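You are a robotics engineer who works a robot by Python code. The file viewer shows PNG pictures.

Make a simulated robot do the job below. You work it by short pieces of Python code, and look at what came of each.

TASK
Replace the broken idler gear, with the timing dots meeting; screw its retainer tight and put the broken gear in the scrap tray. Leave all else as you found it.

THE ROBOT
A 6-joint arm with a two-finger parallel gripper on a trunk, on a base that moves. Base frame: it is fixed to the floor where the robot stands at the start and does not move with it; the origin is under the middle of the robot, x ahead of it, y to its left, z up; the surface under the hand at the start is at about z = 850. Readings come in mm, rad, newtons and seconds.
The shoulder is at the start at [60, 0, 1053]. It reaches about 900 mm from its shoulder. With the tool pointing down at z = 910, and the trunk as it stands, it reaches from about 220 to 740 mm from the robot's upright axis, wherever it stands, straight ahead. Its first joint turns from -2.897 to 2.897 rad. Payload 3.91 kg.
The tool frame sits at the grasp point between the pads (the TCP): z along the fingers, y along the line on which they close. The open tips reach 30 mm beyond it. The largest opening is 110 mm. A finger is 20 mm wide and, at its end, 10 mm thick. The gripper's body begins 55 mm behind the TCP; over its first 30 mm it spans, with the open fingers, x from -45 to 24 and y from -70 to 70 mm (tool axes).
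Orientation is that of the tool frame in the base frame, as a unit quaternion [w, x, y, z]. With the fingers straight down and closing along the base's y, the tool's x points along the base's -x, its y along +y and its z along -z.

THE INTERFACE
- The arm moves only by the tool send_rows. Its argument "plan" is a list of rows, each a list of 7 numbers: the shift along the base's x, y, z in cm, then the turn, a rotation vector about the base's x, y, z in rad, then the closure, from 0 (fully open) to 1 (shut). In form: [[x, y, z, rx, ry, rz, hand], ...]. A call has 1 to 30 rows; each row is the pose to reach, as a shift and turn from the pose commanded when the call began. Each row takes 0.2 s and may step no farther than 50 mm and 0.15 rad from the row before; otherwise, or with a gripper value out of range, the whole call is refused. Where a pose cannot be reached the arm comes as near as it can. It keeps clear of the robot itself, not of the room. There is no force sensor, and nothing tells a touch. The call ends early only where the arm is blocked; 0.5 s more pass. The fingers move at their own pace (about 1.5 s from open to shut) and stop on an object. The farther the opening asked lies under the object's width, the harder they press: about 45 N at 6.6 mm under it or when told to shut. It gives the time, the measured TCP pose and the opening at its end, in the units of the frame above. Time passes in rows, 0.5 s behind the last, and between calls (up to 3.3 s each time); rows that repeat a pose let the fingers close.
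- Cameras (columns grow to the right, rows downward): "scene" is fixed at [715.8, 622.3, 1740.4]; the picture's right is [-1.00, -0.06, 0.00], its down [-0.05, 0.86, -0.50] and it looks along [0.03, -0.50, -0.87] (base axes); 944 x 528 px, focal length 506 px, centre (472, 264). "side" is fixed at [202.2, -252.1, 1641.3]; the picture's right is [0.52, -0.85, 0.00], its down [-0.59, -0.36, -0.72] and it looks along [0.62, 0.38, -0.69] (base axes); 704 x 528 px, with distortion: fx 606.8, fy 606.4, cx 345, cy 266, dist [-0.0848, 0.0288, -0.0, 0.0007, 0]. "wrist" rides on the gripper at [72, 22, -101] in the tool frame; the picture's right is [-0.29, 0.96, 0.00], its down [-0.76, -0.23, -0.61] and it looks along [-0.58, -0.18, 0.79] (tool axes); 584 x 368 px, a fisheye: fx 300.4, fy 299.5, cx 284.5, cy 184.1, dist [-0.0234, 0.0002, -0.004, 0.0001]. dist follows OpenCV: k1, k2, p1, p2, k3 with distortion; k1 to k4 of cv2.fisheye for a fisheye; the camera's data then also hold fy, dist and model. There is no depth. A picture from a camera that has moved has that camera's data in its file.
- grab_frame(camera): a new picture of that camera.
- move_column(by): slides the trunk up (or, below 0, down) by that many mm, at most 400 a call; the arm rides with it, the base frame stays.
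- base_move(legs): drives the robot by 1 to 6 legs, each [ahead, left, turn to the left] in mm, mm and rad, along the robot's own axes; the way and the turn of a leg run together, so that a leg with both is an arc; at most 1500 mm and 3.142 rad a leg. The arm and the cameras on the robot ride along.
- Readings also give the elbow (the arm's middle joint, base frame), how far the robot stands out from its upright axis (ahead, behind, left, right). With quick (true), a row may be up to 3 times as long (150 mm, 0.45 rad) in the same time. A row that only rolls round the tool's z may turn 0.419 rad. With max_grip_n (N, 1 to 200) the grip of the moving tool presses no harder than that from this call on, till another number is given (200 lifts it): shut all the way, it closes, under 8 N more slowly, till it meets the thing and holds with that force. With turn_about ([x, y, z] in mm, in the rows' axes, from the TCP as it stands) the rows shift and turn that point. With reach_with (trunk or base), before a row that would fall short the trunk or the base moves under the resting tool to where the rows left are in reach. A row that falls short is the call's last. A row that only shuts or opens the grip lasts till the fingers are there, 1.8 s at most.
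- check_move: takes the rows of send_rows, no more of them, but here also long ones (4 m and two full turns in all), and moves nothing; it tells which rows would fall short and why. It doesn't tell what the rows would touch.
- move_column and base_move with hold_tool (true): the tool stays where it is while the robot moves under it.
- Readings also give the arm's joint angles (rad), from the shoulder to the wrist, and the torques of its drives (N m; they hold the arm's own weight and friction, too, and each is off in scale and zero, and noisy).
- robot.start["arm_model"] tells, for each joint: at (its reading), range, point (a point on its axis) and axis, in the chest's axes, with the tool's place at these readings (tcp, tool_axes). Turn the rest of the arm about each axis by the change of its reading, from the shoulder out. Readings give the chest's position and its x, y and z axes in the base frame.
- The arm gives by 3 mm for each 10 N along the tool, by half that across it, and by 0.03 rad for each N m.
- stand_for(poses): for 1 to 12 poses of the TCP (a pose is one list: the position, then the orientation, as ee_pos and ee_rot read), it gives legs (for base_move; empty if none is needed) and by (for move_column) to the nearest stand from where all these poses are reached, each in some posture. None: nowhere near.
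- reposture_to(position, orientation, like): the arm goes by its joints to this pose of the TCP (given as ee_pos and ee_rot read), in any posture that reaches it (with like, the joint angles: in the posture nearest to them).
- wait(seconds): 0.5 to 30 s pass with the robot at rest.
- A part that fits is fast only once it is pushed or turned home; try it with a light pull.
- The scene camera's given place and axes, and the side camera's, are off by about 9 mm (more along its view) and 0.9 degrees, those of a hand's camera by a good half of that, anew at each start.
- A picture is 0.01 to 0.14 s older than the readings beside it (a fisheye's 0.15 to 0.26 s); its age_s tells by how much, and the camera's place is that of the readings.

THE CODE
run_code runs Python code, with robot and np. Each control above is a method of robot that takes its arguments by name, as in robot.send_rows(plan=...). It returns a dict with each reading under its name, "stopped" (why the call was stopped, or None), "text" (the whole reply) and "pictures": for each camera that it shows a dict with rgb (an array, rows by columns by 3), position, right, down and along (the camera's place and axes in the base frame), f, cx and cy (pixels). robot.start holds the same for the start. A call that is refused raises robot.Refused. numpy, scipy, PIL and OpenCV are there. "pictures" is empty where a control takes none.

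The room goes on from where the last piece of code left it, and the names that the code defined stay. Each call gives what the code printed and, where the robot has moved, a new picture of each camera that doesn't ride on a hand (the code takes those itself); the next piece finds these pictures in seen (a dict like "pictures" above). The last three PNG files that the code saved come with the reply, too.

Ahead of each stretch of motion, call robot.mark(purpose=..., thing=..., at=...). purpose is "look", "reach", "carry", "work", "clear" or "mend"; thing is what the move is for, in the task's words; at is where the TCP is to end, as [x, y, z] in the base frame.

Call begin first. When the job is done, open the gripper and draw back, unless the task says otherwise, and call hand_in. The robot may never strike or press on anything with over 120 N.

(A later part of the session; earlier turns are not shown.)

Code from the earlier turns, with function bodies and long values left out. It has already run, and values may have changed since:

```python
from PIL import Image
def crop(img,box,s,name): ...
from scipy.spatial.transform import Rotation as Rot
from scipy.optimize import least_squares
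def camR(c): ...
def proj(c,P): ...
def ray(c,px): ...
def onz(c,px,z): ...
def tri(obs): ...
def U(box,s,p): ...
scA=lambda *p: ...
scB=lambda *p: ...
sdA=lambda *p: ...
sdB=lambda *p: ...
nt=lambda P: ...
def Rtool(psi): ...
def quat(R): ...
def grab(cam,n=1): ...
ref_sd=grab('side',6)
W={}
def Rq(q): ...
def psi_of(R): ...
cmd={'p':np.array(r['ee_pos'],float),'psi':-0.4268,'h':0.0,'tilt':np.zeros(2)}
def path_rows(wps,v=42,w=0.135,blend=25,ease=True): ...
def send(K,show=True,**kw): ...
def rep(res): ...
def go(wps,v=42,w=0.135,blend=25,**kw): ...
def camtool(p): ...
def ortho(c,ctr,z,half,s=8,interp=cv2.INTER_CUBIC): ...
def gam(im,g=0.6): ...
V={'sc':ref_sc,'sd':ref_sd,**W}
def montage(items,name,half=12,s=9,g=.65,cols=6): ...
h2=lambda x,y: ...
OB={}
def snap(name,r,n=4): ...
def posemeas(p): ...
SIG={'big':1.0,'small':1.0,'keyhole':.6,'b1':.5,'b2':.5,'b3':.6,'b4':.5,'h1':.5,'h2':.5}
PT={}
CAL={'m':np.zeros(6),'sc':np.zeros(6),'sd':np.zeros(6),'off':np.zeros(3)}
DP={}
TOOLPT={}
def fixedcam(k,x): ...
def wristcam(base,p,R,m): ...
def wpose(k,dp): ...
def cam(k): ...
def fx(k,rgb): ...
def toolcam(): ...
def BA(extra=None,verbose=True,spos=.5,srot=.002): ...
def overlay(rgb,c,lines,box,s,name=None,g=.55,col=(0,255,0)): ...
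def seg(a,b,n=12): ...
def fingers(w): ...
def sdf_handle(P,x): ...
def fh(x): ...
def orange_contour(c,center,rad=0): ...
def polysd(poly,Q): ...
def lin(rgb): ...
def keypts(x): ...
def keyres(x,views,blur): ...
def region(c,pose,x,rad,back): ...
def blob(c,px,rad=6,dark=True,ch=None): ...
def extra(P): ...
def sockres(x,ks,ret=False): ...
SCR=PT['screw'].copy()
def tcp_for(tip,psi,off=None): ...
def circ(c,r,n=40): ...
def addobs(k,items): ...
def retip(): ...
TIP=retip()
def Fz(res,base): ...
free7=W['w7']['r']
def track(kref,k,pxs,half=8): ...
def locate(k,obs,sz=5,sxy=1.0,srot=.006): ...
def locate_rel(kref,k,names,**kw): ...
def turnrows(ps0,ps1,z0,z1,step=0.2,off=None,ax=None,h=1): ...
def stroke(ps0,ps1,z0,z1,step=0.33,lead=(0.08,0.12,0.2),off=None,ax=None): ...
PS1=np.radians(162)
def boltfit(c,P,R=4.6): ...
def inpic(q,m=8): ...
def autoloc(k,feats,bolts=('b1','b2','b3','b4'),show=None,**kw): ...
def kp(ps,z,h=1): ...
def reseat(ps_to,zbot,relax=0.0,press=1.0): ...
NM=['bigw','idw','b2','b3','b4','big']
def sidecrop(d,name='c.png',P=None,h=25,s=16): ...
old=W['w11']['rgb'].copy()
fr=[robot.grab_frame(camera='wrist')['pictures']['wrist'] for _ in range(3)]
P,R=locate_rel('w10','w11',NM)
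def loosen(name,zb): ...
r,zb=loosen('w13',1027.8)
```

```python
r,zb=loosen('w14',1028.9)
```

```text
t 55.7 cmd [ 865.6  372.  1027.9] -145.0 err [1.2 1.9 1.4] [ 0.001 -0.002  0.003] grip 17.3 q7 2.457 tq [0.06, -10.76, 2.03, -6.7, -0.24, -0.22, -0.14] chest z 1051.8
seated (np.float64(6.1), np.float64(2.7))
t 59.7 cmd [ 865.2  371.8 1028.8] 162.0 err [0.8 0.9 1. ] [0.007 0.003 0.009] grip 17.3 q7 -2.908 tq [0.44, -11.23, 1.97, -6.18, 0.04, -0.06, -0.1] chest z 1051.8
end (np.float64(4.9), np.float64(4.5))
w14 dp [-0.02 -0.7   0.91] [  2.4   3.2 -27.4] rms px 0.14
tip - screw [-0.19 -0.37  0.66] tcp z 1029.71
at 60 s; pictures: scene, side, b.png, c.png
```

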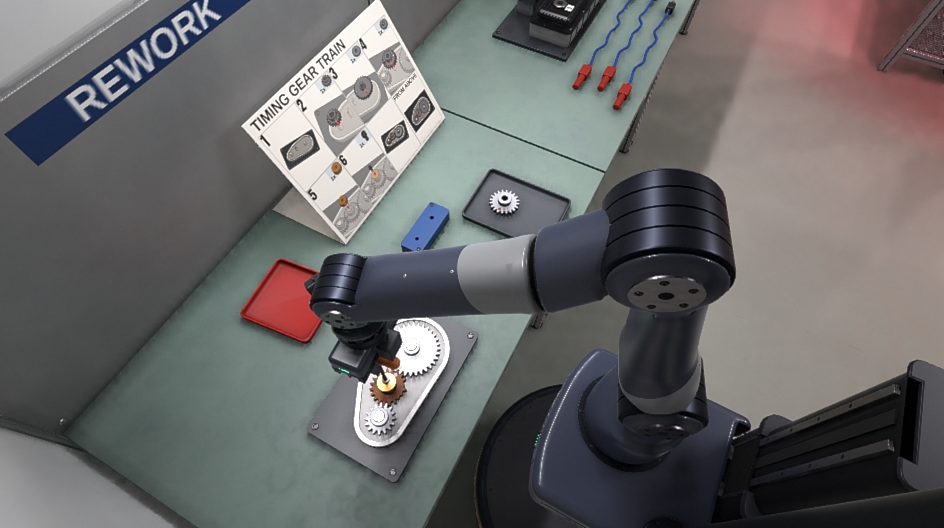

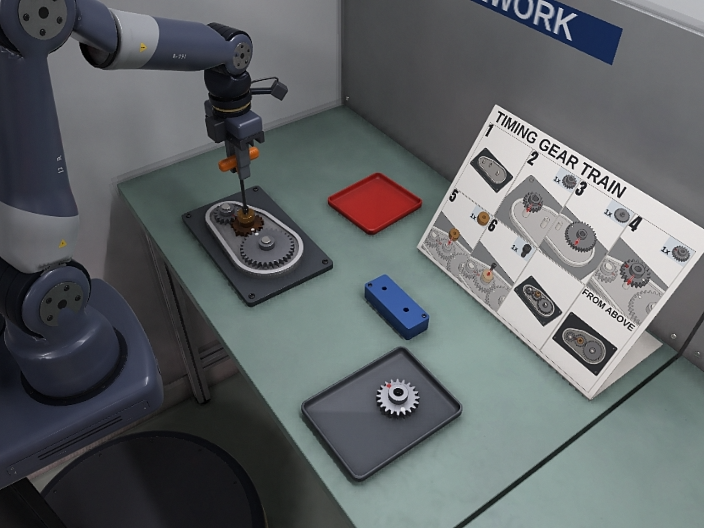

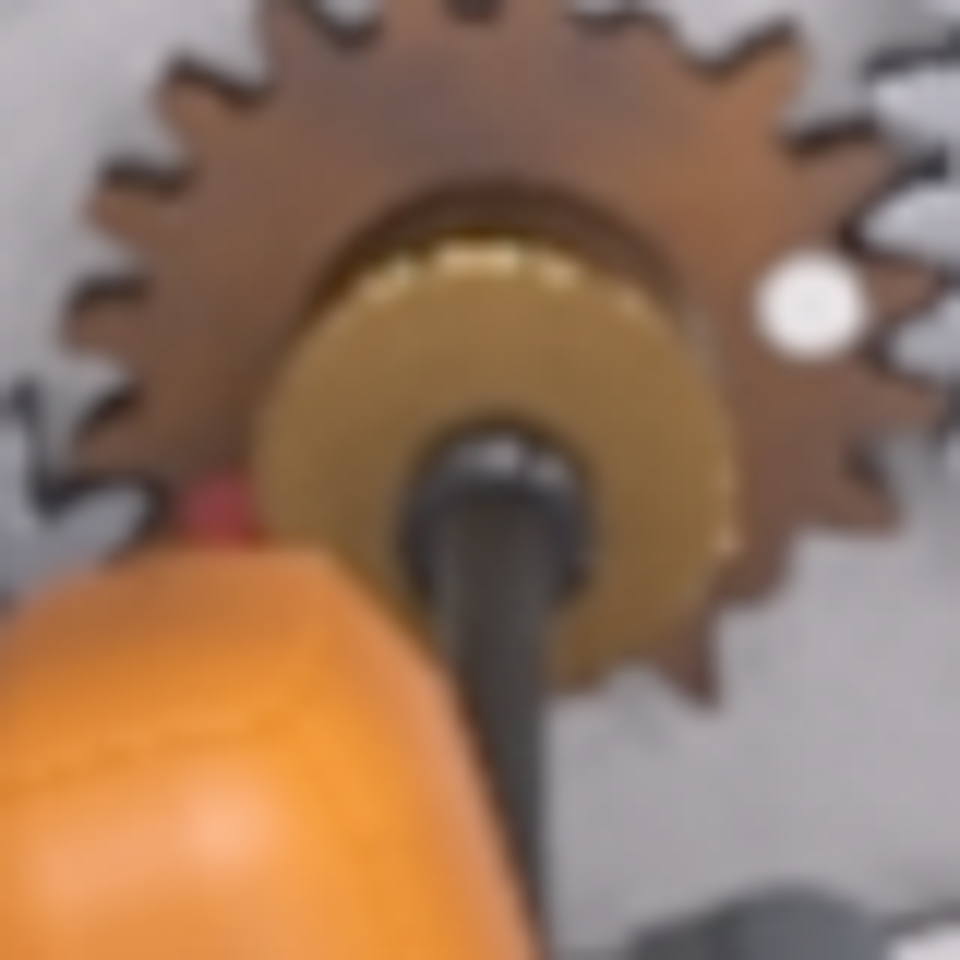

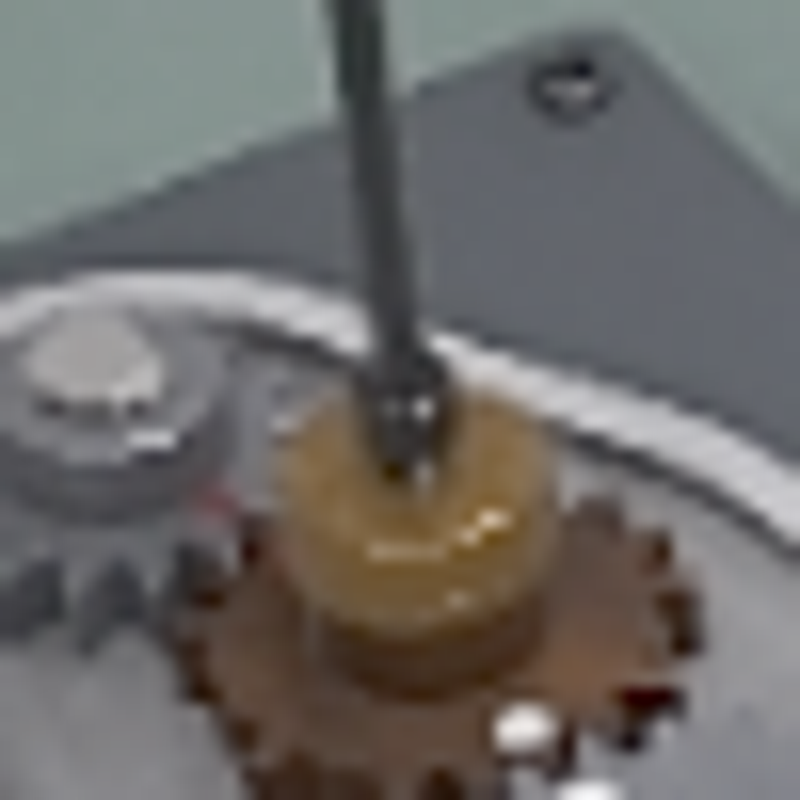

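```python
d14=grab('side',8)
r,zb=loosen('w15',1029.7)
d15=grab('side',8)
q=proj(cam('sd'),SCR)[0].astype(int); box=(q[0]-12,q[1]-14,q[0]+12,q[1]+12)
M=Image.new('RGB',(3*480,520))
for i,d in enumerate([ref_sd,d14,d15]): M.paste(Image.fromarray(gam(d['rgb'])).crop(box).resize((480,520),Image.BICUBIC),(i*480,0))
M.save('c.png')
```

```text
t 63.9 cmd [ 865.6  372.  1028.7] -145.0 err [0.5 0.7 1.1] [ 0.004 -0.001  0.003] grip 17.3 q7 2.457 tq [-0.61, -11.46, 2.05, -6.32, 0.03, -0.1, -0.03] chest z 1051.9
seated (np.float64(4.4), np.float64(4.0))
t 67.9 cmd [ 865.2  371.8 1029.6] 162.0 err [0.9 0.6 0.2] [0.007 0.005 0.005] grip 17.3 q7 -2.902 tq [0.16, -11.38, 2.05, -7.62, 0.0, -0.12, -0.04] chest z 1051.8
end (np.float64(4.6), np.float64(-0.4))
w15 dp [-0.08 -0.85  0.04] [ 3.1  3.5 -8.1] rms px 0.18
tip - screw [-0.29 -0.45  0.59] tcp z 1029.64
at 68 s; pictures: scene, side, b.png, c.png
```

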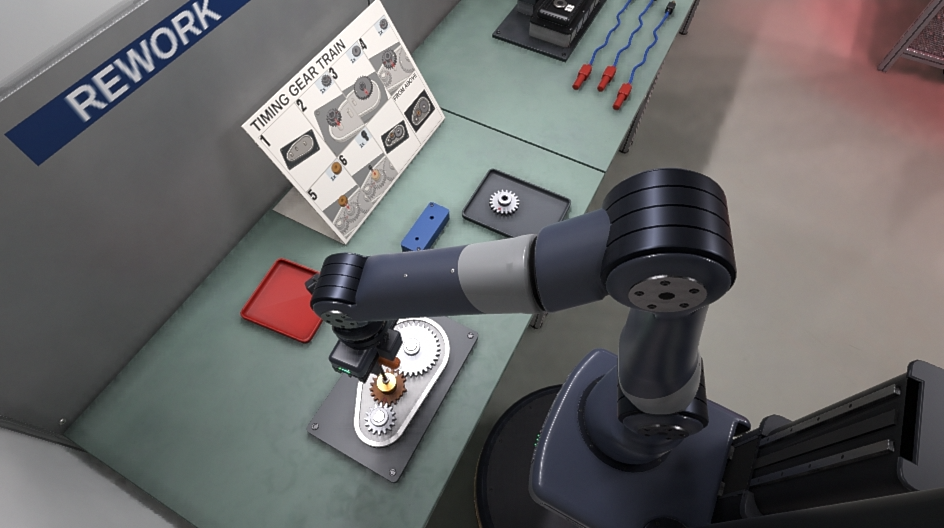

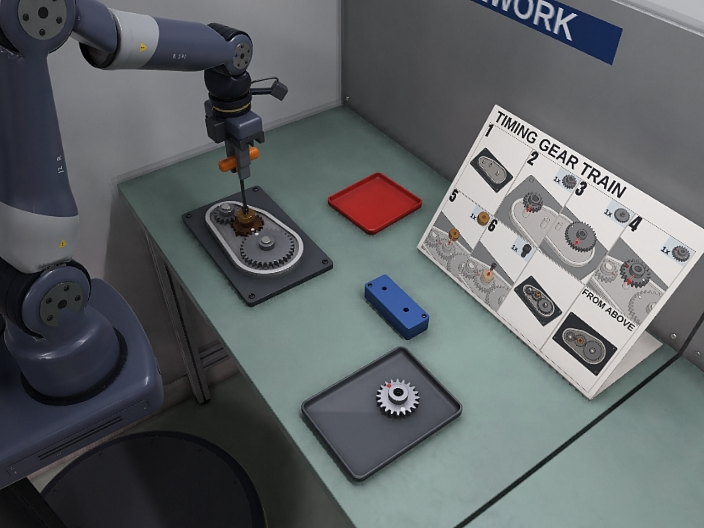

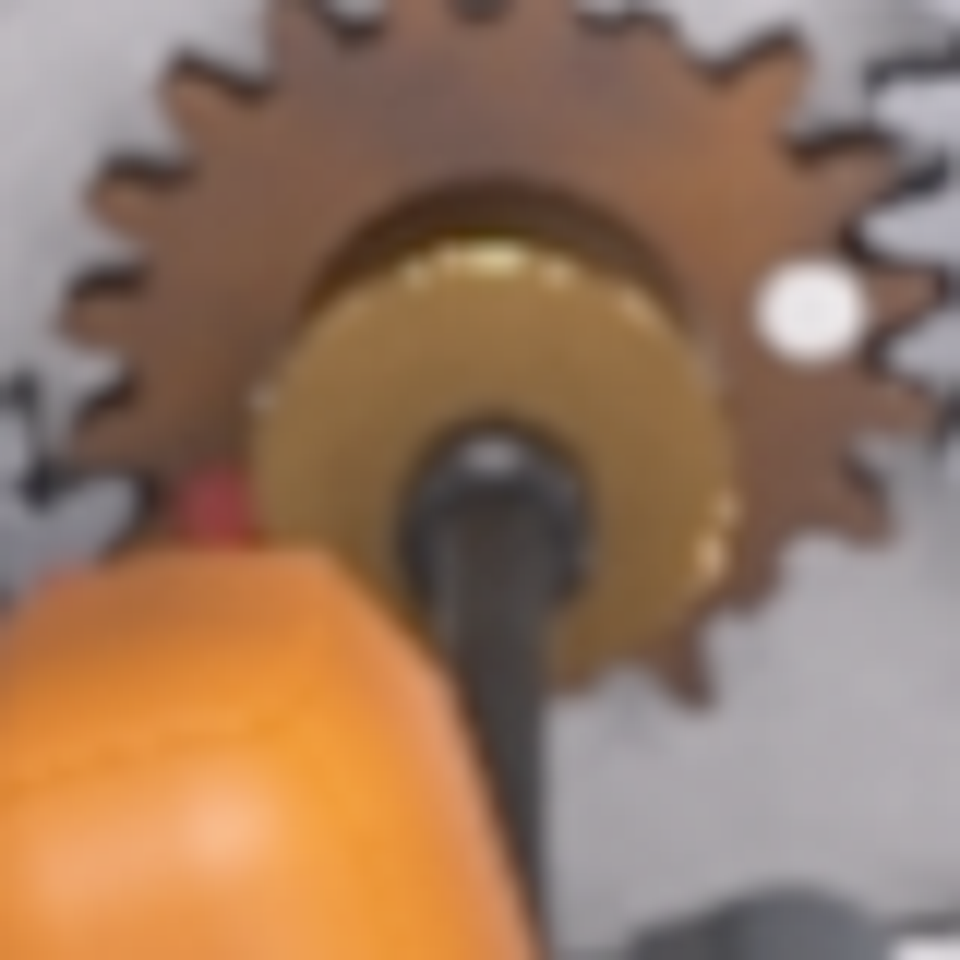

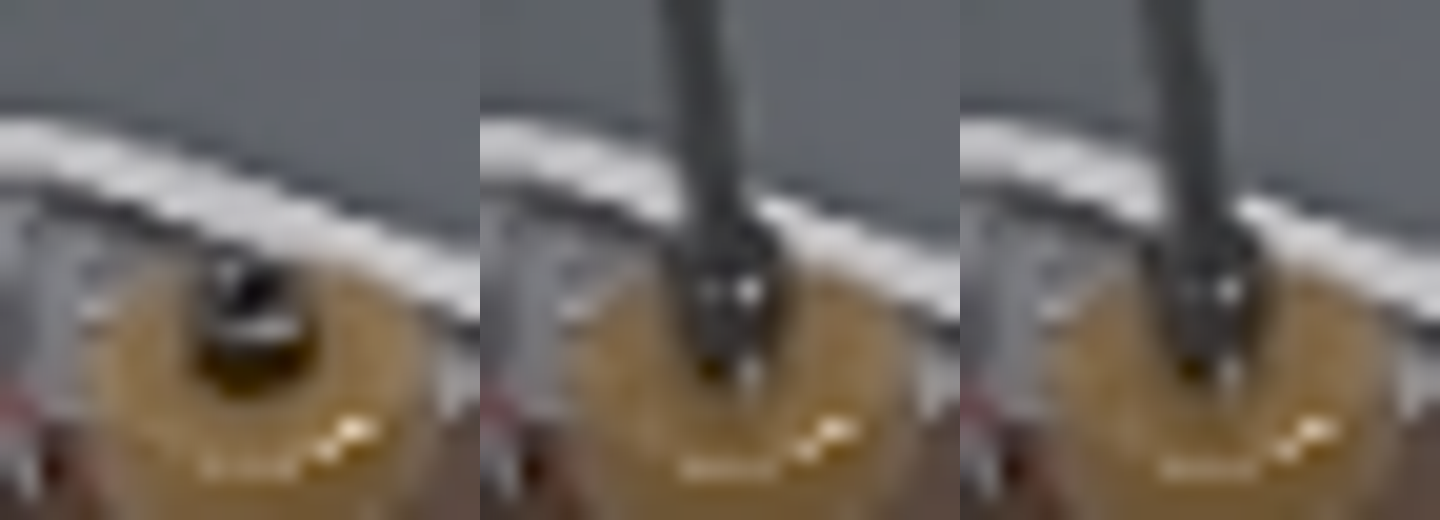

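```python
def path_rows(wps,v=42,w=0.135,blend=25,ease=True):
    K=[np.r_[cmd['p'],cmd['psi'],cmd['h']]]+[np.r_[np.array(p,float),ps,h] for p,ps,h in wps]
    K=np.array(K); seg_=np.diff(K,axis=0)
    L=np.maximum(np.maximum(np.linalg.norm(seg_[:,:3],axis=1)/v,np.abs(seg_[:,3])/w),1e-6)
    s=np.r_[0,np.cumsum(L)]; tot=s[-1]
    f=lambda u:np.array([np.interp(u,s,K[:,j]) for j in range(5)]).T
    n=max(1,int(np.ceil(tot+(2.15 if ease and tot>1.5 else 0)-1e-6))); sp=np.ones(n)
    if ease and n>=4: sp[0]=0.5; sp[-1]=0.05; sp[-2]=0.5; sp[-3]=0.8
    u=np.cumsum(sp)/sp.sum()*tot; out=[]
    for x in u:
        b=max(0,min(blend/v,x,tot-x)); out.append(f(np.linspace(x-b,x+b,9)).mean(0))
    return np.array(out)
KP2=np.radians(60.1); KH=PT['keyhole2'].copy()
tgt=tcp_for(KH+[0,0,6],KP2)
robot.mark(purpose='carry',thing='the hex key to its holder',at=tgt.tolist())
K0=np.array([kp(PS1-.05,1032.5),kp(PS1-.05,1038)])
save=dict(cmd); cmd['p']=K0[-1,:3].copy(); cmd['psi']=K0[-1,3]
K1=path_rows([([865,368,1054],PS1-.1,1),([857,150,1045],KP2+.35,1),(tgt+[0,3,22],KP2+.05,1),(tgt,KP2,1)],v=40,w=.14,blend=14); cmd.update(save)
r=send(np.vstack([K0,K1])); freeK=r
p=snap('w16',r); crop(p['rgb'],(0,0,584,368),2,'a.png')
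overlay(p['rgb'],cam('w16'),[circ(KH,3.8),[PT['h1']],[PT['h2']],[PT['hole']]],(240,50,320,130),12,'b.png',g=.7)
d16=grab('side',4); sidecrop(d16)
```

```text
t 72.2 cmd [854.   64.2 998.5] 60.1 err [-0.   1.6 -0.1] [-0.001  0.002 -0.002] grip 17.3 q7 -1.751 tq [-0.34, -18.66, 2.1, -7.55, 0.1, -0.03, -0.07] chest z 1052.9
at 72 s; pictures: scene, side, a.png, b.png, c.png
```

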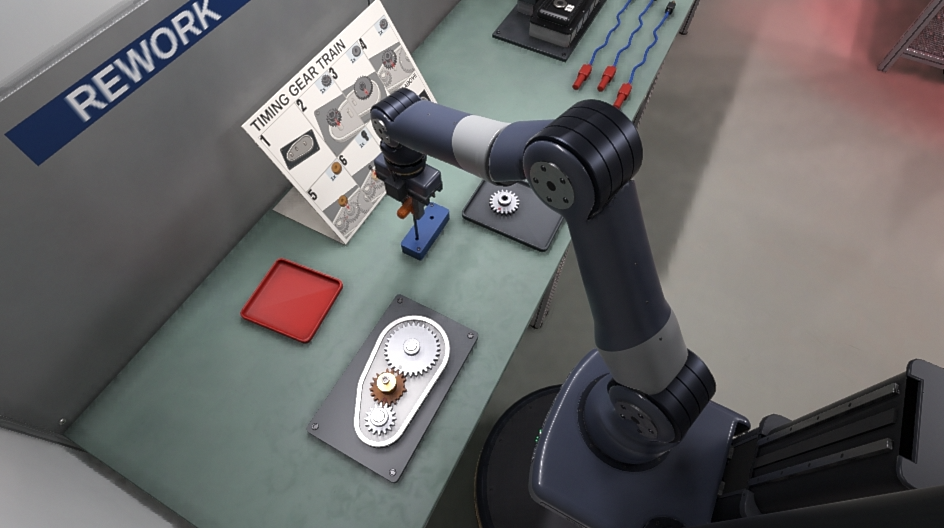

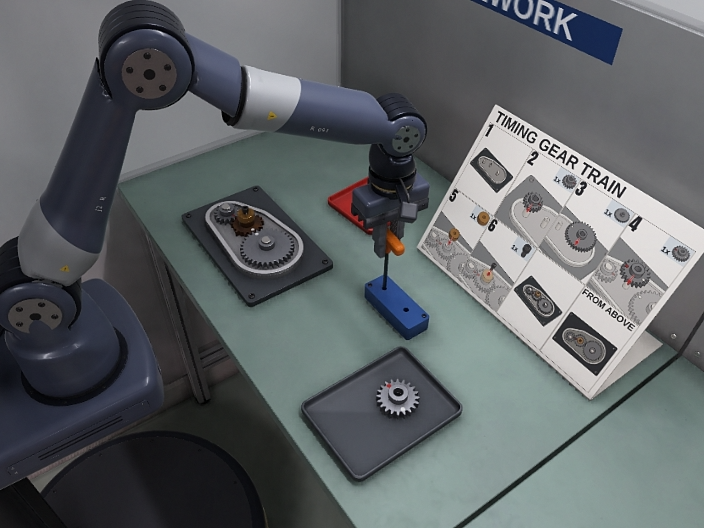

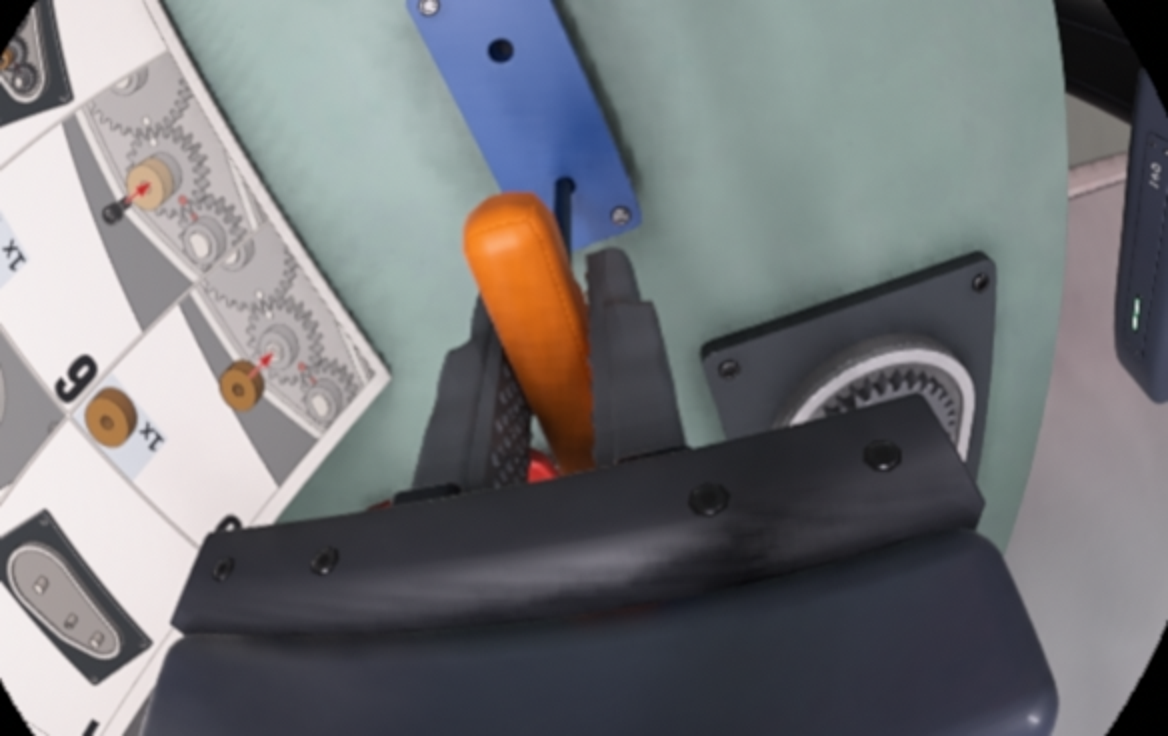

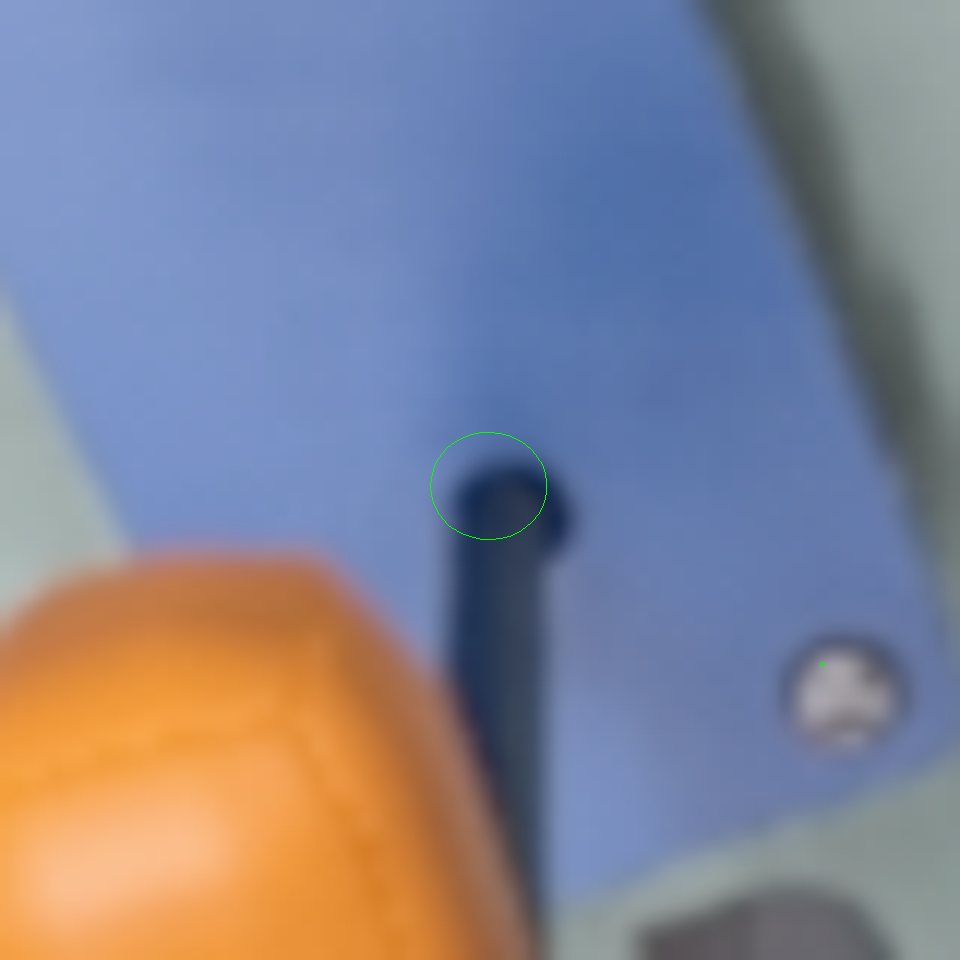

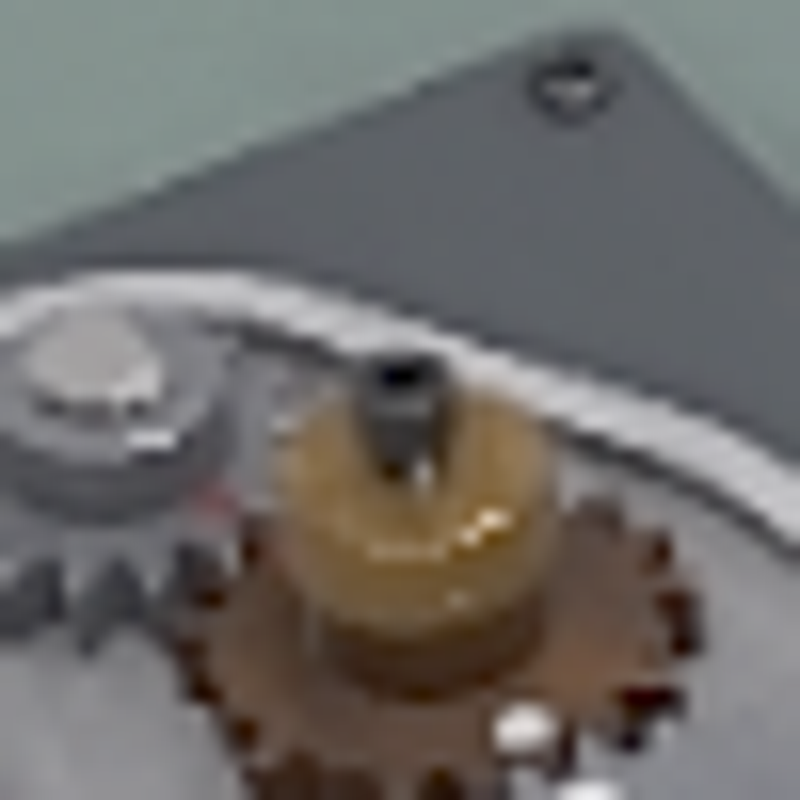

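```python
OB[('w16','hole')]=blob(W['w16'],h2(500,50),9); OB[('w16','h2')]=U((240,50),12,(845,692)); OB[('w16','h1')]=h2(429,6)
OB[('w16','b1')]=h2(729,368); OB[('w16','b2')]=h2(980,282); OB[('w16','keyhole2')]=U((240,50),12,(514,518))
ks=[k for k in OB if k[0]=='w16']; montage([(f'{k[0]} {k[1]}',V[k[0]]['rgb'],OB[k]) for k in ks],'a.png',half=12,s=8,cols=6)
import copy
bak=copy.deepcopy((CAL,PT,DP))
print(posemeas(W['w16']))
BA(extra)
TIPn=retip(); print(TIPn)
P,R=wpose('w16',DP['w16']); print('tip - hole',(P+R.apply(TIPn)-PT['keyhole2']).round(2))
q=proj(cam('sd'),KH)[0].astype(int)
overlay(d16['rgb'],cam('sd'),[circ(PT['keyhole2'],3.8),seg(P+R.apply(TIPn),P)],(q[0]-15,q[1]-30,q[0]+15,q[1]+10),20,'b.png')
```

```text
(array([-0.00573818,  1.60505109, -0.14222111]), array([ 2.43850924,  1.6916736 , -0.83882616]), array([-0.00100153,  0.00173122, -0.00171992]), array([ 0.00056766,  0.00229116, -0.0021961 ]))
w1 {'b2': (0.0, -0.2), 'b1': (-0.2, -0.0), 'big': (1.0, 1.0), 'hole': (0.3, 0.2), 'keyhole': (-0.8, -0.4), 'h1': (0.2, 0.2), 'new': (0.2, 0.0), 'newred': (0.0, -0.1), 'bigw': (-0.2, -0.1), 'idw': (0.0, 0.0)}
w16 {'hole': (0.0, -0.2), 'h2': (-0.2, 0.0), 'h1': (-0.3, -0.3), 'b1': (-0.1, 0.4), 'b2': (0.0, 0.1), 'keyhole2': (-0.1, -0.0)}
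w2 {'b2': (-0.2, -0.1), 'screw': (-0.1, 0.2), 'small': (0.2, -0.1), 'smr': (0.0, 0.1), 'idr': (0.2, -0.1), 'idw': (-0.0, -0.1), 'ret': (-0.0, 0.0), 'big': (-0.2, -0.2), 'hole': (-0.3, 0.2), 'h2': (-0.2, -0.3), 'keyhole': (0.6, -0.7)}
w3 {'b3': (-0.1, 0.7), 'b1': (0.4, -1.2), 'screw': (0.0, -0.1), 'small': (-0.1, 0.1), 'smr': (-0.0, 0.2), 'idr': (-0.2, 0.1), 'bigw': (0.1, -0.2), 'ret': (-0.1, -0.1), 'big': (0.0, -0.3)}
w4 {'b2': (-0.1, 0.0), 'hole': (-0.3, -0.1), 'newred': (0.2, -0.0)}
w5 {'b2': (0.1, -0.9), 'h2': (-0.1, -0.0), 'h1': (-0.4, 0.1)}
w6 {'keyhole2': (-0.1, 0.1), 'hole': (0.2, 0.1), 'b2': (0.2, -0.1), 'b1': (-0.1, 0.6), 'h2': (0.0, -0.0), 'h1': (-0.2, -0.4), 'big': (0.6, 0.3)}
w7 {'idr': (0.3, -0.0), 'smr': (-0.2, -0.1), 'bigw': (0.0, 0.3), 'keyhole2': (-0.0, -0.1), 'hole': (0.1, -0.2), 'idw': (0.1, -0.1), 'b1': (0.1, 0.3), 'b2': (0.4, 0.5), 'b3': (-0.7, -0.2), 'new': (-0.1, 0.3), 'h2': (0.1, -0.0)}
sc {'b1': (0.2, 0.1), 'b2': (0.3, -0.0), 'b3': (-0.2, -0.2), 'b4': (0.1, 0.1), 'big': (0.8, 0.5), 'small': (-0.1, -0.2), 'screw': (0.2, 0.1), 'hole': (-0.1, 0.1), 'keyhole': (-0.3, -0.1), 'h1': (-0.2, 0.1), 'h2': (-0.1, 0.0), 'new': (0.1, 0.0), 'newred': (0.0, -0.2), 'idr': (-0.3, -0.2), 'keyhole2': (0.1, 0.1)}
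sd {'b1': (0.1, 0.2), 'b2': (0.2, 0.2), 'b3': (0.4, -0.4), 'b4': (0.2, -0.0), 'big': (-0.3, 0.2), 'small': (0.6, 0.1), 'screw': (-0.3, 0.2), 'hole': (-0.1, 0.1), 'keyhole': (0.0, -0.6), 'h1': (0.1, -0.2), 'h2': (0.1, -0.0), 'new': (0.2, 0.1), 'newred': (-0.1, -0.0), 'idw': (0.0, -0.1), 'bigw': (-0.0, -0.2), 'smr': (0.1, 0.1), 'keyhole2': (-0.1, -0.0)}
a [ 0.8 -0.8]
b [0.4 0.9]
c [-0.8  0.1]
d [0.6 0. ]
e [0.9 0.8]
f [-1.8  0.9]
w1 [ 0.85  0.34 -0.26] [-0.1  0.   0.6]
w16 [-0.06 -1.    0.06] [-1.   1.4 -1.8]
w2 [-0.11  0.11  0.66] [ 0.3  1.3 -1.5]
w3 [-0.75  0.09  0.27] [-0.7  0.1  1.8]
w4 [ 0.19  0.58 -0.54] [-0.6  0.6  0.5]
w5 [ 0.34  0.22 -0.25] [ 2.  -1.4 -2.3]
w6 [-0.2  -0.2  -0.24] [-1.7  1.   1.5]
w7 [ 0.08 -0.11  0.26] [-0.8  5.2  1.7]
cost 87.4 mount [ 3.75  2.82 -3.25] [ 0.3 -1.9 -8.2] +- [0.39 0.28 0.47] [1.  1.7 1.3] off [ 1.08  0.91 -0.42]
b1 [871.64 197.92 861.28] [0.36 0.38 0.62]
b2 [730.89 259.25 861.26] [0.37 0.39 0.6 ]
b3 [840.25 505.56 861.22] [0.59 0.62 0.63]
b4 [980.57 443.5  861.22] [0.96 0.88 0.66]
big [832.68 301.53 897.01] [0.52 0.61 0.92]
bigw [848.78 336.9  882.91] [0.33 0.31 0.6 ]
h1 [834.36 -21.86 879.34] [0.41 0.46 0.71]
h2 [848.36  89.35 879.35] [0.32 0.35 0.7 ]
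hole [830.72   9.88 878.69] [0.32 0.36 0.66]
idr [867.03 395.25 882.87] [0.33 0.31 0.59]
idw [855.45 351.02 882.89] [0.31 0.3  0.6 ]
keyhole [855.17  64.71 878.76] [0.67 0.69 0.69]
keyhole2 [854.69  64.98 878.73] [0.3  0.33 0.65]
new [680.61 -55.71 875.91] [0.48 0.53 0.86]
newred [690.2  -34.66 865.14] [0.46 0.47 0.82]
ret [864.88 372.34 906.83] [0.32 0.31 0.67]
screw [864.93 372.45 914.71] [0.32 0.3  0.62]
small [870.78 426.52 896.7 ] [0.55 0.53 1.36]
smr [868.46 408.86 882.84] [0.34 0.31 0.61]
[ 3.09149898e-01 -6.95893524e-02  1.13442048e+02]
tip - hole [-1.   -2.2   6.42]
at 72 s; pictures: a.png, b.png
```

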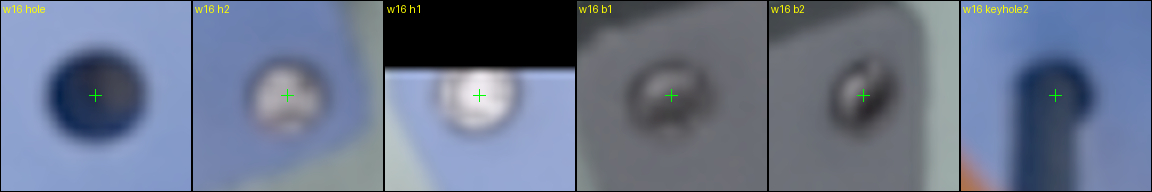

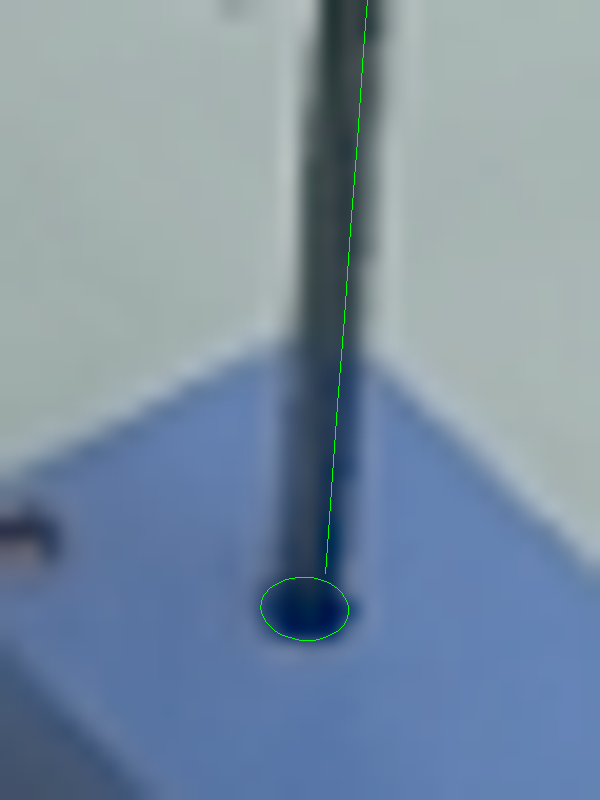

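```python
r=robot.wait(seconds=0.5); rep(r)
p=snap('w17',r,6); d17=grab('side',6); s17=grab('scene',6)
px0=[OB[('w16',n)] for n in('hole','h2','b1','b2')]; print((track('w16','w17',px0)-px0).round(2), posemeas(p))
M=Image.new('RGB',(1440,640))
for i,k in enumerate(['w6','w16','w17']): M.paste(Image.fromarray(gam(W[k]['rgb'],.5)).crop((262,76,292,116)).resize((480,640),Image.BICUBIC),(i*480,0))
M.save('a.png')
q=proj(cam('sc'),KH)[0].astype(int)
overlay(s17['rgb'],cam('sc'),[circ(PT['keyhole2'],3.8),seg(P+R.apply(TIPn),P)],(q[0]-15,q[1]-30,q[0]+15,q[1]+10),20,'b.png')
```

```text
t 72.7 cmd [854.   64.2 998.5] 60.1 err [-0.   1.6 -0.2] [-0.001  0.002 -0.002] grip 17.3 q7 -1.751 tq [-0.03, -18.4, 1.86, -7.97, 0.15, 0.05, -0.07] chest z 1052.9
[[-1.7  -1.15]
 [-1.08 -1.36]
 [-1.76 -0.52]
 [-0.61 -0.86]] (array([-0.00573818,  1.60505109, -0.24222111]), array([ 2.52136023,  1.63828409, -0.92442441]), array([-0.00100153,  0.00173122, -0.00171992]), array([ 0.000981  ,  0.00241675, -0.0021081 ]))
at 73 s; pictures: scene, side, a.png, b.png
```

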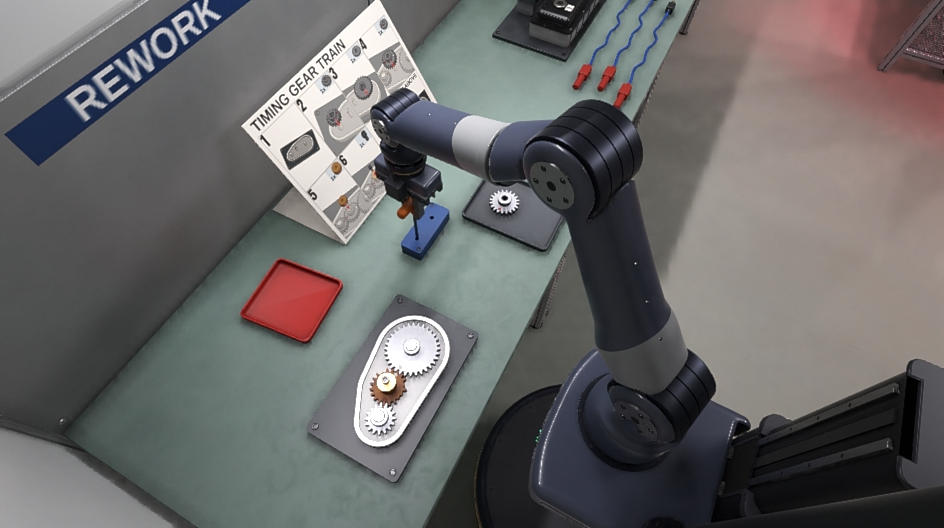

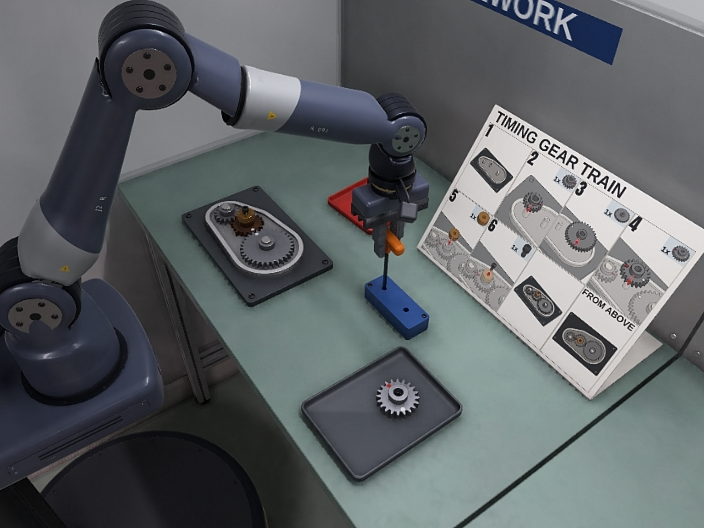

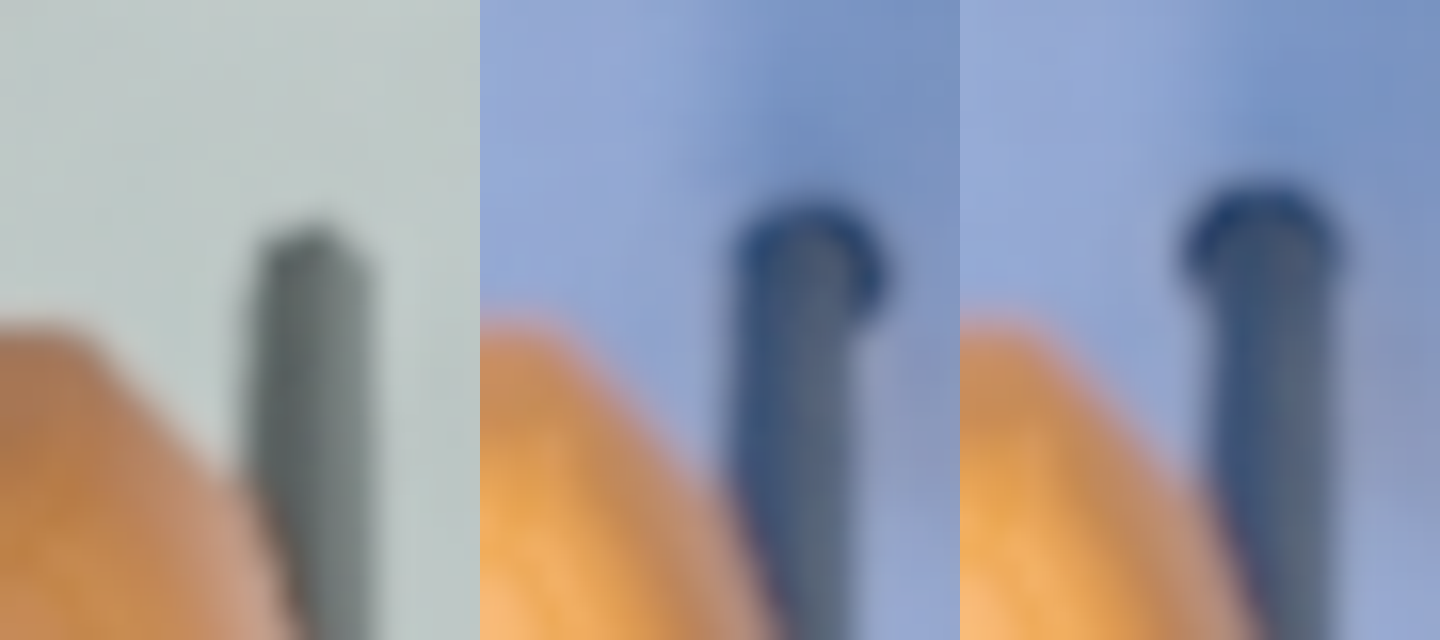

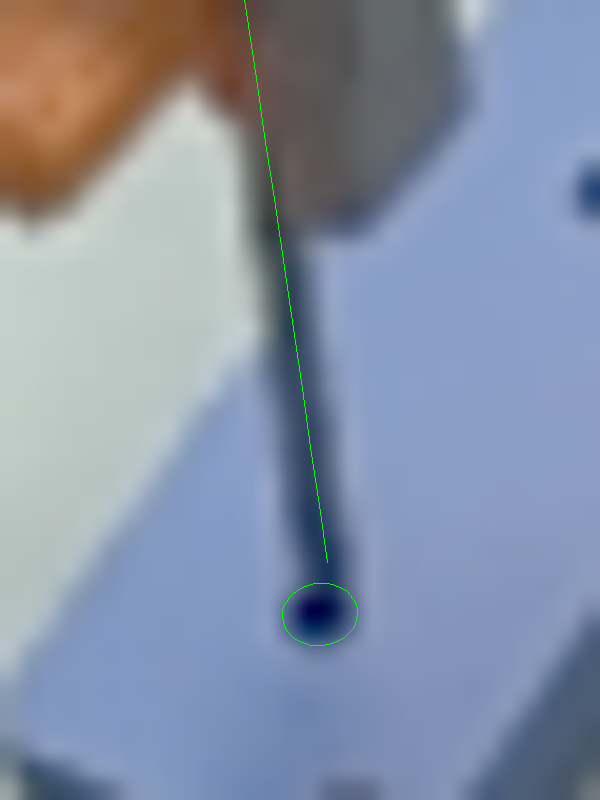

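```python
def BA(extra=None,verbose=True,spos=.4,srot=.002,show=None):
    names=sorted({k[1] for k in OB if sum(q[1]==k[1] for q in OB)>=2}); views=sorted({k[0] for k in OB if k[0][0]=='w'})
    for n in names:
        if n not in PT: PT[n]=tri([(cam(k[0]),OB[k]) for k in OB if k[1]==n])[0]
    x0=np.r_[CAL['m'],CAL['sc'],CAL['sd'],CAL['off'],np.concatenate([DP.get(v,np.zeros(6)) for v in views]),np.concatenate([PT[n] for n in names])]
    PM={v:posemeas(V[v]) for v in views}; byv={v:[k[1] for k in OB if k[0]==v and k[1] in names] for v in views+['sc','sd']}
    def unpack(x): return x[:6],x[6:12],x[12:18],x[18:21],dict(zip(views,x[21:21+6*len(views)].reshape(-1,6))),dict(zip(names,x[21+6*len(views):].reshape(-1,3)))
    def f(x,pr=False):
        m,a,b,off,dp,P=unpack(x); R=[m[:3]/3,m[3:]/.006,a[:3]/7,a[3:]/.01,b[:3]/7,b[3:]/.01,off/1.]
        C={'sc':fixedcam('sc',a),'sd':fixedcam('sd',b)}
        for v in views:
            C[v]=wristcam(V[v],*wpose(v,dp[v]),m); e1,e2,r1,r2=PM[v]; k=V[v].get('loose',1)
            R+=[dp[v][:3]/spos/k,dp[v][3:]/srot/k,(e1-off-dp[v][:3])/.8/k,(e2-off-dp[v][:3])/.8/k,(r1-dp[v][3:])/.002/k,(r2-dp[v][3:])/.002/k]
        for v,ns in byv.items():
            e=proj(C[v],[P[n] for n in ns])-np.array([OB[(v,n)] for n in ns]); s=np.array([SIG.get(n,.25) for n in ns])
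            R.append((e/s[:,None]).ravel())
            if pr and (verbose or (show and v in show)): print(v,{n:tuple(np.round(q,1).tolist()) for n,q in zip(ns,e)})
        if TOOLPT:
            tc=wristcam(W['w1'],np.zeros(3),Rot.identity(),m)
            for n,(px,Q,s) in TOOLPT.items(): R.append((proj(tc,Q)[0]-px)/s)
        if extra: R.append(np.array(extra(P)))
        return np.concatenate(R)
    sol=least_squares(f,x0,x_scale='jac',loss='soft_l1',f_scale=2,max_nfev=25)
    m,a,b,off,dp,P=unpack(sol.x); CAL.update(m=m,sc=a,sd=b,off=off); DP.update(dp); PT.update(P)
    cov=np.linalg.inv(sol.jac.T@sol.jac); sg=unpack(np.sqrt(np.diag(cov))); f(sol.x,True)
    for v in views: print(v,dp[v][:3].round(2),(dp[v][3:]*1e3).round(1))
    print('cost',round(sol.cost,1),'mount',m[:3].round(2),(m[3:]*1e3).round(1),'+-',sg[0][:3].round(2),(sg[0][3:]*1e3).round(1),'off',off.round(2))
    print({n:P[n].round(2).tolist() for n in names})
ns=['hole','h2','b1','b2']; px=track('w16','w17',[OB[('w16',n)] for n in ns])
for n,q in zip(ns,px): OB[('w17',n)]=q
OB[('w17','keyhole2')]=U((262,76),16,(1263-960,256))
for k in [k for k in OB if k[0]=='w16']: OB.pop(k)
for k in('w1','w2','w3','w4','w6','w7'): W[k]['loose']=2.5
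BA(extra,verbose=False,show=['w17'])
TIPn=retip(); print(TIPn)
P,R=wpose('w17',DP['w17']); print('tip - hole',(P+R.apply(TIPn)-PT['keyhole2']).round(2),(P+R.apply(TIP)-PT['keyhole2']).round(2))
```

```text
w17 {'hole': (-0.0, -0.2), 'h2': (-0.5, 0.2), 'b1': (0.3, 0.2), 'b2': (0.0, -0.0), 'keyhole2': (0.0, 0.0)}
w1 [ 0.85  0.28 -0.35] [-1.1 -0.7  1.1]
w17 [-0.19  0.03  0.02] [-0.1  1.7 -1.3]
w2 [-0.24  0.16  0.96] [-0.7  2.3 -1.9]
w3 [-0.58 -0.08 -0.02] [0.4 0.4 6.3]
w4 [ 0.13  0.58 -0.57] [-0.4  0.4  1.7]
w5 [ 0.31  0.08 -0.12] [ 1.9 -1.5 -2.2]
w6 [-0.15 -0.44 -0.3 ] [-2.1  0.9  1.7]
w7 [ 0.5  -0.38  0.68] [-0.2  5.4  1.4]
cost 51.5 mount [ 3.54  2.72 -2.97] [-0.1 -2.  -8.3] +- [0.42 0.37 0.51] [1.5 2.  2. ] off [ 1.15  0.9  -0.46]
{'b1': [871.96, 197.53, 861.11], 'b2': [730.87, 258.84, 861.1], 'b3': [840.03, 505.23, 861.07], 'b4': [980.58, 443.23, 861.07], 'big': [832.8, 301.1, 896.57], 'bigw': [848.95, 336.66, 882.64], 'h1': [834.39, -22.3, 879.33], 'h2': [848.27, 89.03, 879.34], 'hole': [830.79, 9.7, 878.77], 'idr': [867.07, 395.05, 882.64], 'idw': [855.49, 350.75, 882.65], 'keyhole': [855.2, 64.49, 878.84], 'keyhole2': [854.79, 64.56, 878.77], 'new': [680.86, -55.83, 876.01], 'newred': [690.5, -34.83, 865.1], 'ret': [864.98, 372.14, 906.57], 'screw': [865.03, 372.24, 914.45], 'small': [870.74, 426.33, 896.74], 'smr': [868.48, 408.67, 882.63]}
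[ 2.52626040e-01 -3.96817118e-02  1.13313513e+02]
tip - hole [-1.25 -0.58  6.47] [-0.65 -0.42  4.98]
at 73 s; pictures: none, as the robot has not moved
```

```python
KEYP=np.array([854.9,64.5])
robot.mark(purpose='carry',thing='the hex key into its holder',at=[854.9,64.5,967.2])
r=send([[*KEYP,996.5,KP2,1],[*KEYP,993,KP2,1],[*KEYP,988.5,KP2,1]]); F=Fz(r,freeK); print(F)
if max(F)<6 and r['ee_pos'][2]-cmd['p'][2]<2.2:
    r=send([[*KEYP,982,KP2,1],[*KEYP,974,KP2,1],[*KEYP,969,KP2,1],[*KEYP,967.2,KP2,1]]); F=Fz(r,freeK); print(F)
    if max(F)<9:
        robot.mark(purpose='clear',thing='the hex key',at=[854.9,64.5,967.2])
        r=send([[*KEYP,967.2,KP2,0.6]])
p=snap('w18',r); crop(p['rgb'],(0,0,584,368),2,'a.png')
```

```text
t 73.6 cmd [854.9  64.5 988.5] 60.1 err [ 1.4  0.1 -0.4] [-0.     0.004 -0.002] grip 17.3 q7 -1.749 tq [-0.03, -19.29, 1.96, -7.79, 0.09, -0.02, -0.1] chest z 1052.9
(np.float64(-1.2), np.float64(-0.8))
t 74.8 cmd [854.9  64.5 967.2] 60.1 err [ 1.3  1.1 -0.4] [-0.001  0.002 -0.002] grip 17.3 q7 -1.749 tq [0.03, -18.07, 1.73, -7.94, 0.19, 0.2, -0.17] chest z 1052.9
(np.float64(1.1), np.float64(-1.3))
t 75.5 cmd [854.9  64.5 967.2] 60.1 err [ 1.6  1.1 -0.1] [-0.     0.004 -0.002] grip 44.3 q7 -1.747 tq [0.06, -18.88, 2.05, -7.52, 0.11, 0.03, -0.1] chest z 1052.9
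at 76 s; pictures: scene, side, a.png
```

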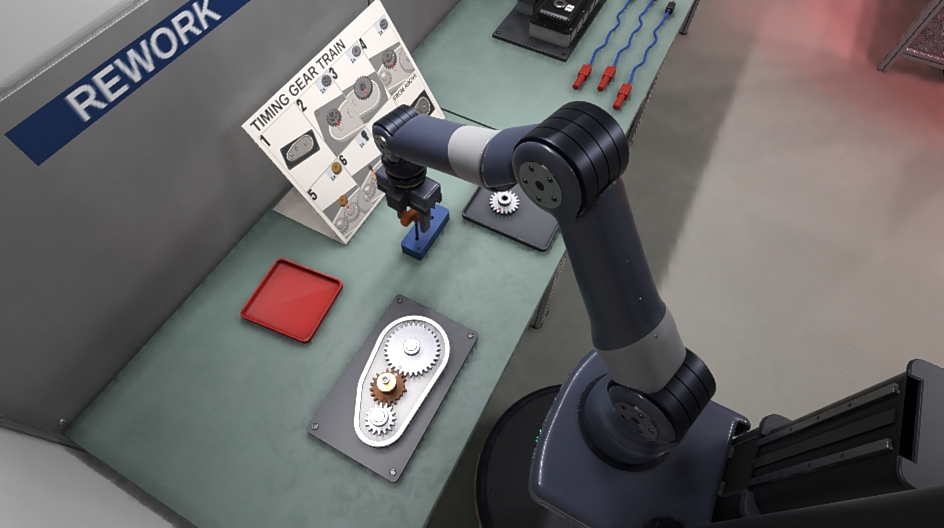

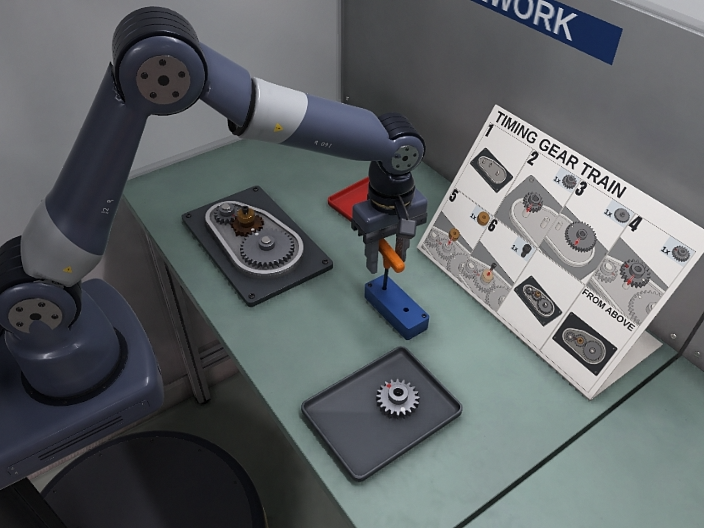

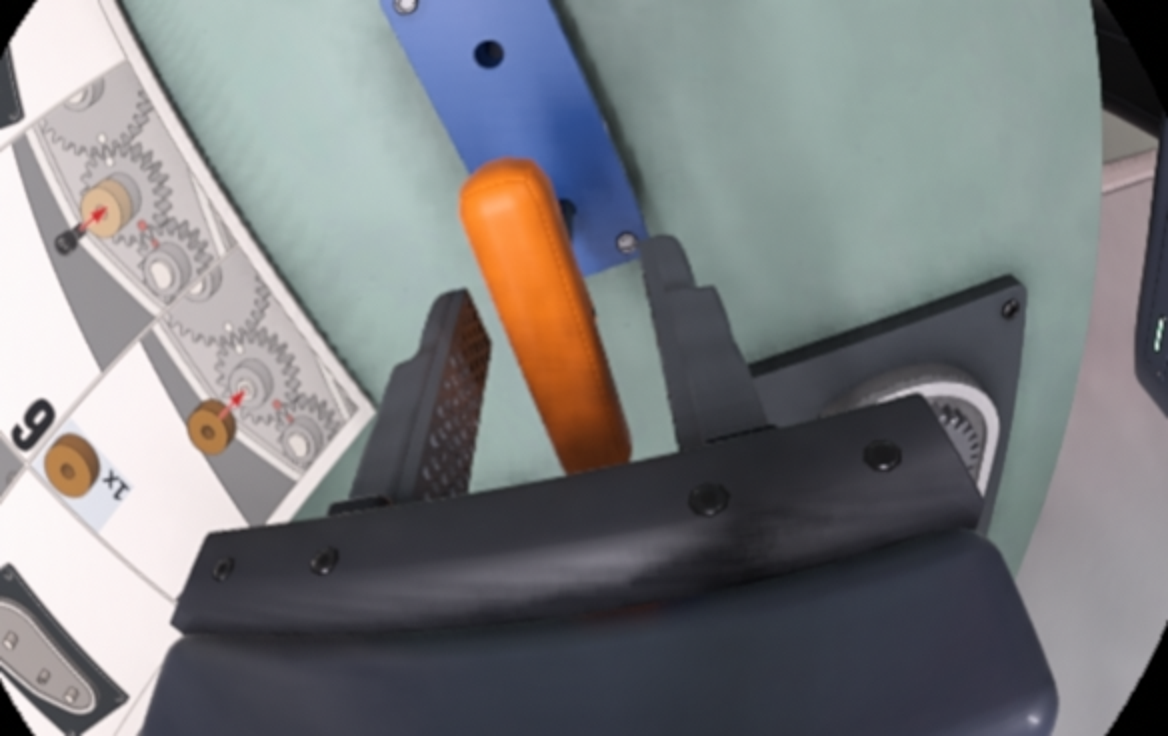

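```python
PG=np.radians(-12); C0=np.array([865.0,372.25]); hw=lambda w:1-w/110
robot.mark(purpose='reach',thing='the retainer',at=[865.0,372.25,926.5])
K=path_rows([([855,68,1022],KP2,0.6),([860,150,1022],KP2-.25,hw(46)),([865,360,985],PG,hw(48)),([*C0,955],PG,hw(48)),([*C0,926.5],PG,hw(48))],v=40,w=.14,blend=18)
r=send(np.vstack([K,np.r_[C0,926.5,PG,1]]))
p=snap('w19',r); crop(p['rgb'],(0,0,584,368),2,'a.png'); sidecrop(grab('side',4),h=30,s=14)
crop(gam(p['rgb'],.7),(215,80,355,200),8,'b.png')
```

```text
t 79.9 cmd [865.  372.2 926.5] -12.0 err [0.3 1.1 1.1] [-0.005  0.007 -0.001] grip 31.1 q7 0.152 tq [0.24, -14.59, 1.88, -7.25, 0.26, -0.17, -0.19] chest z 1051.6
at 80 s; pictures: scene, side, a.png, c.png, b.png
```

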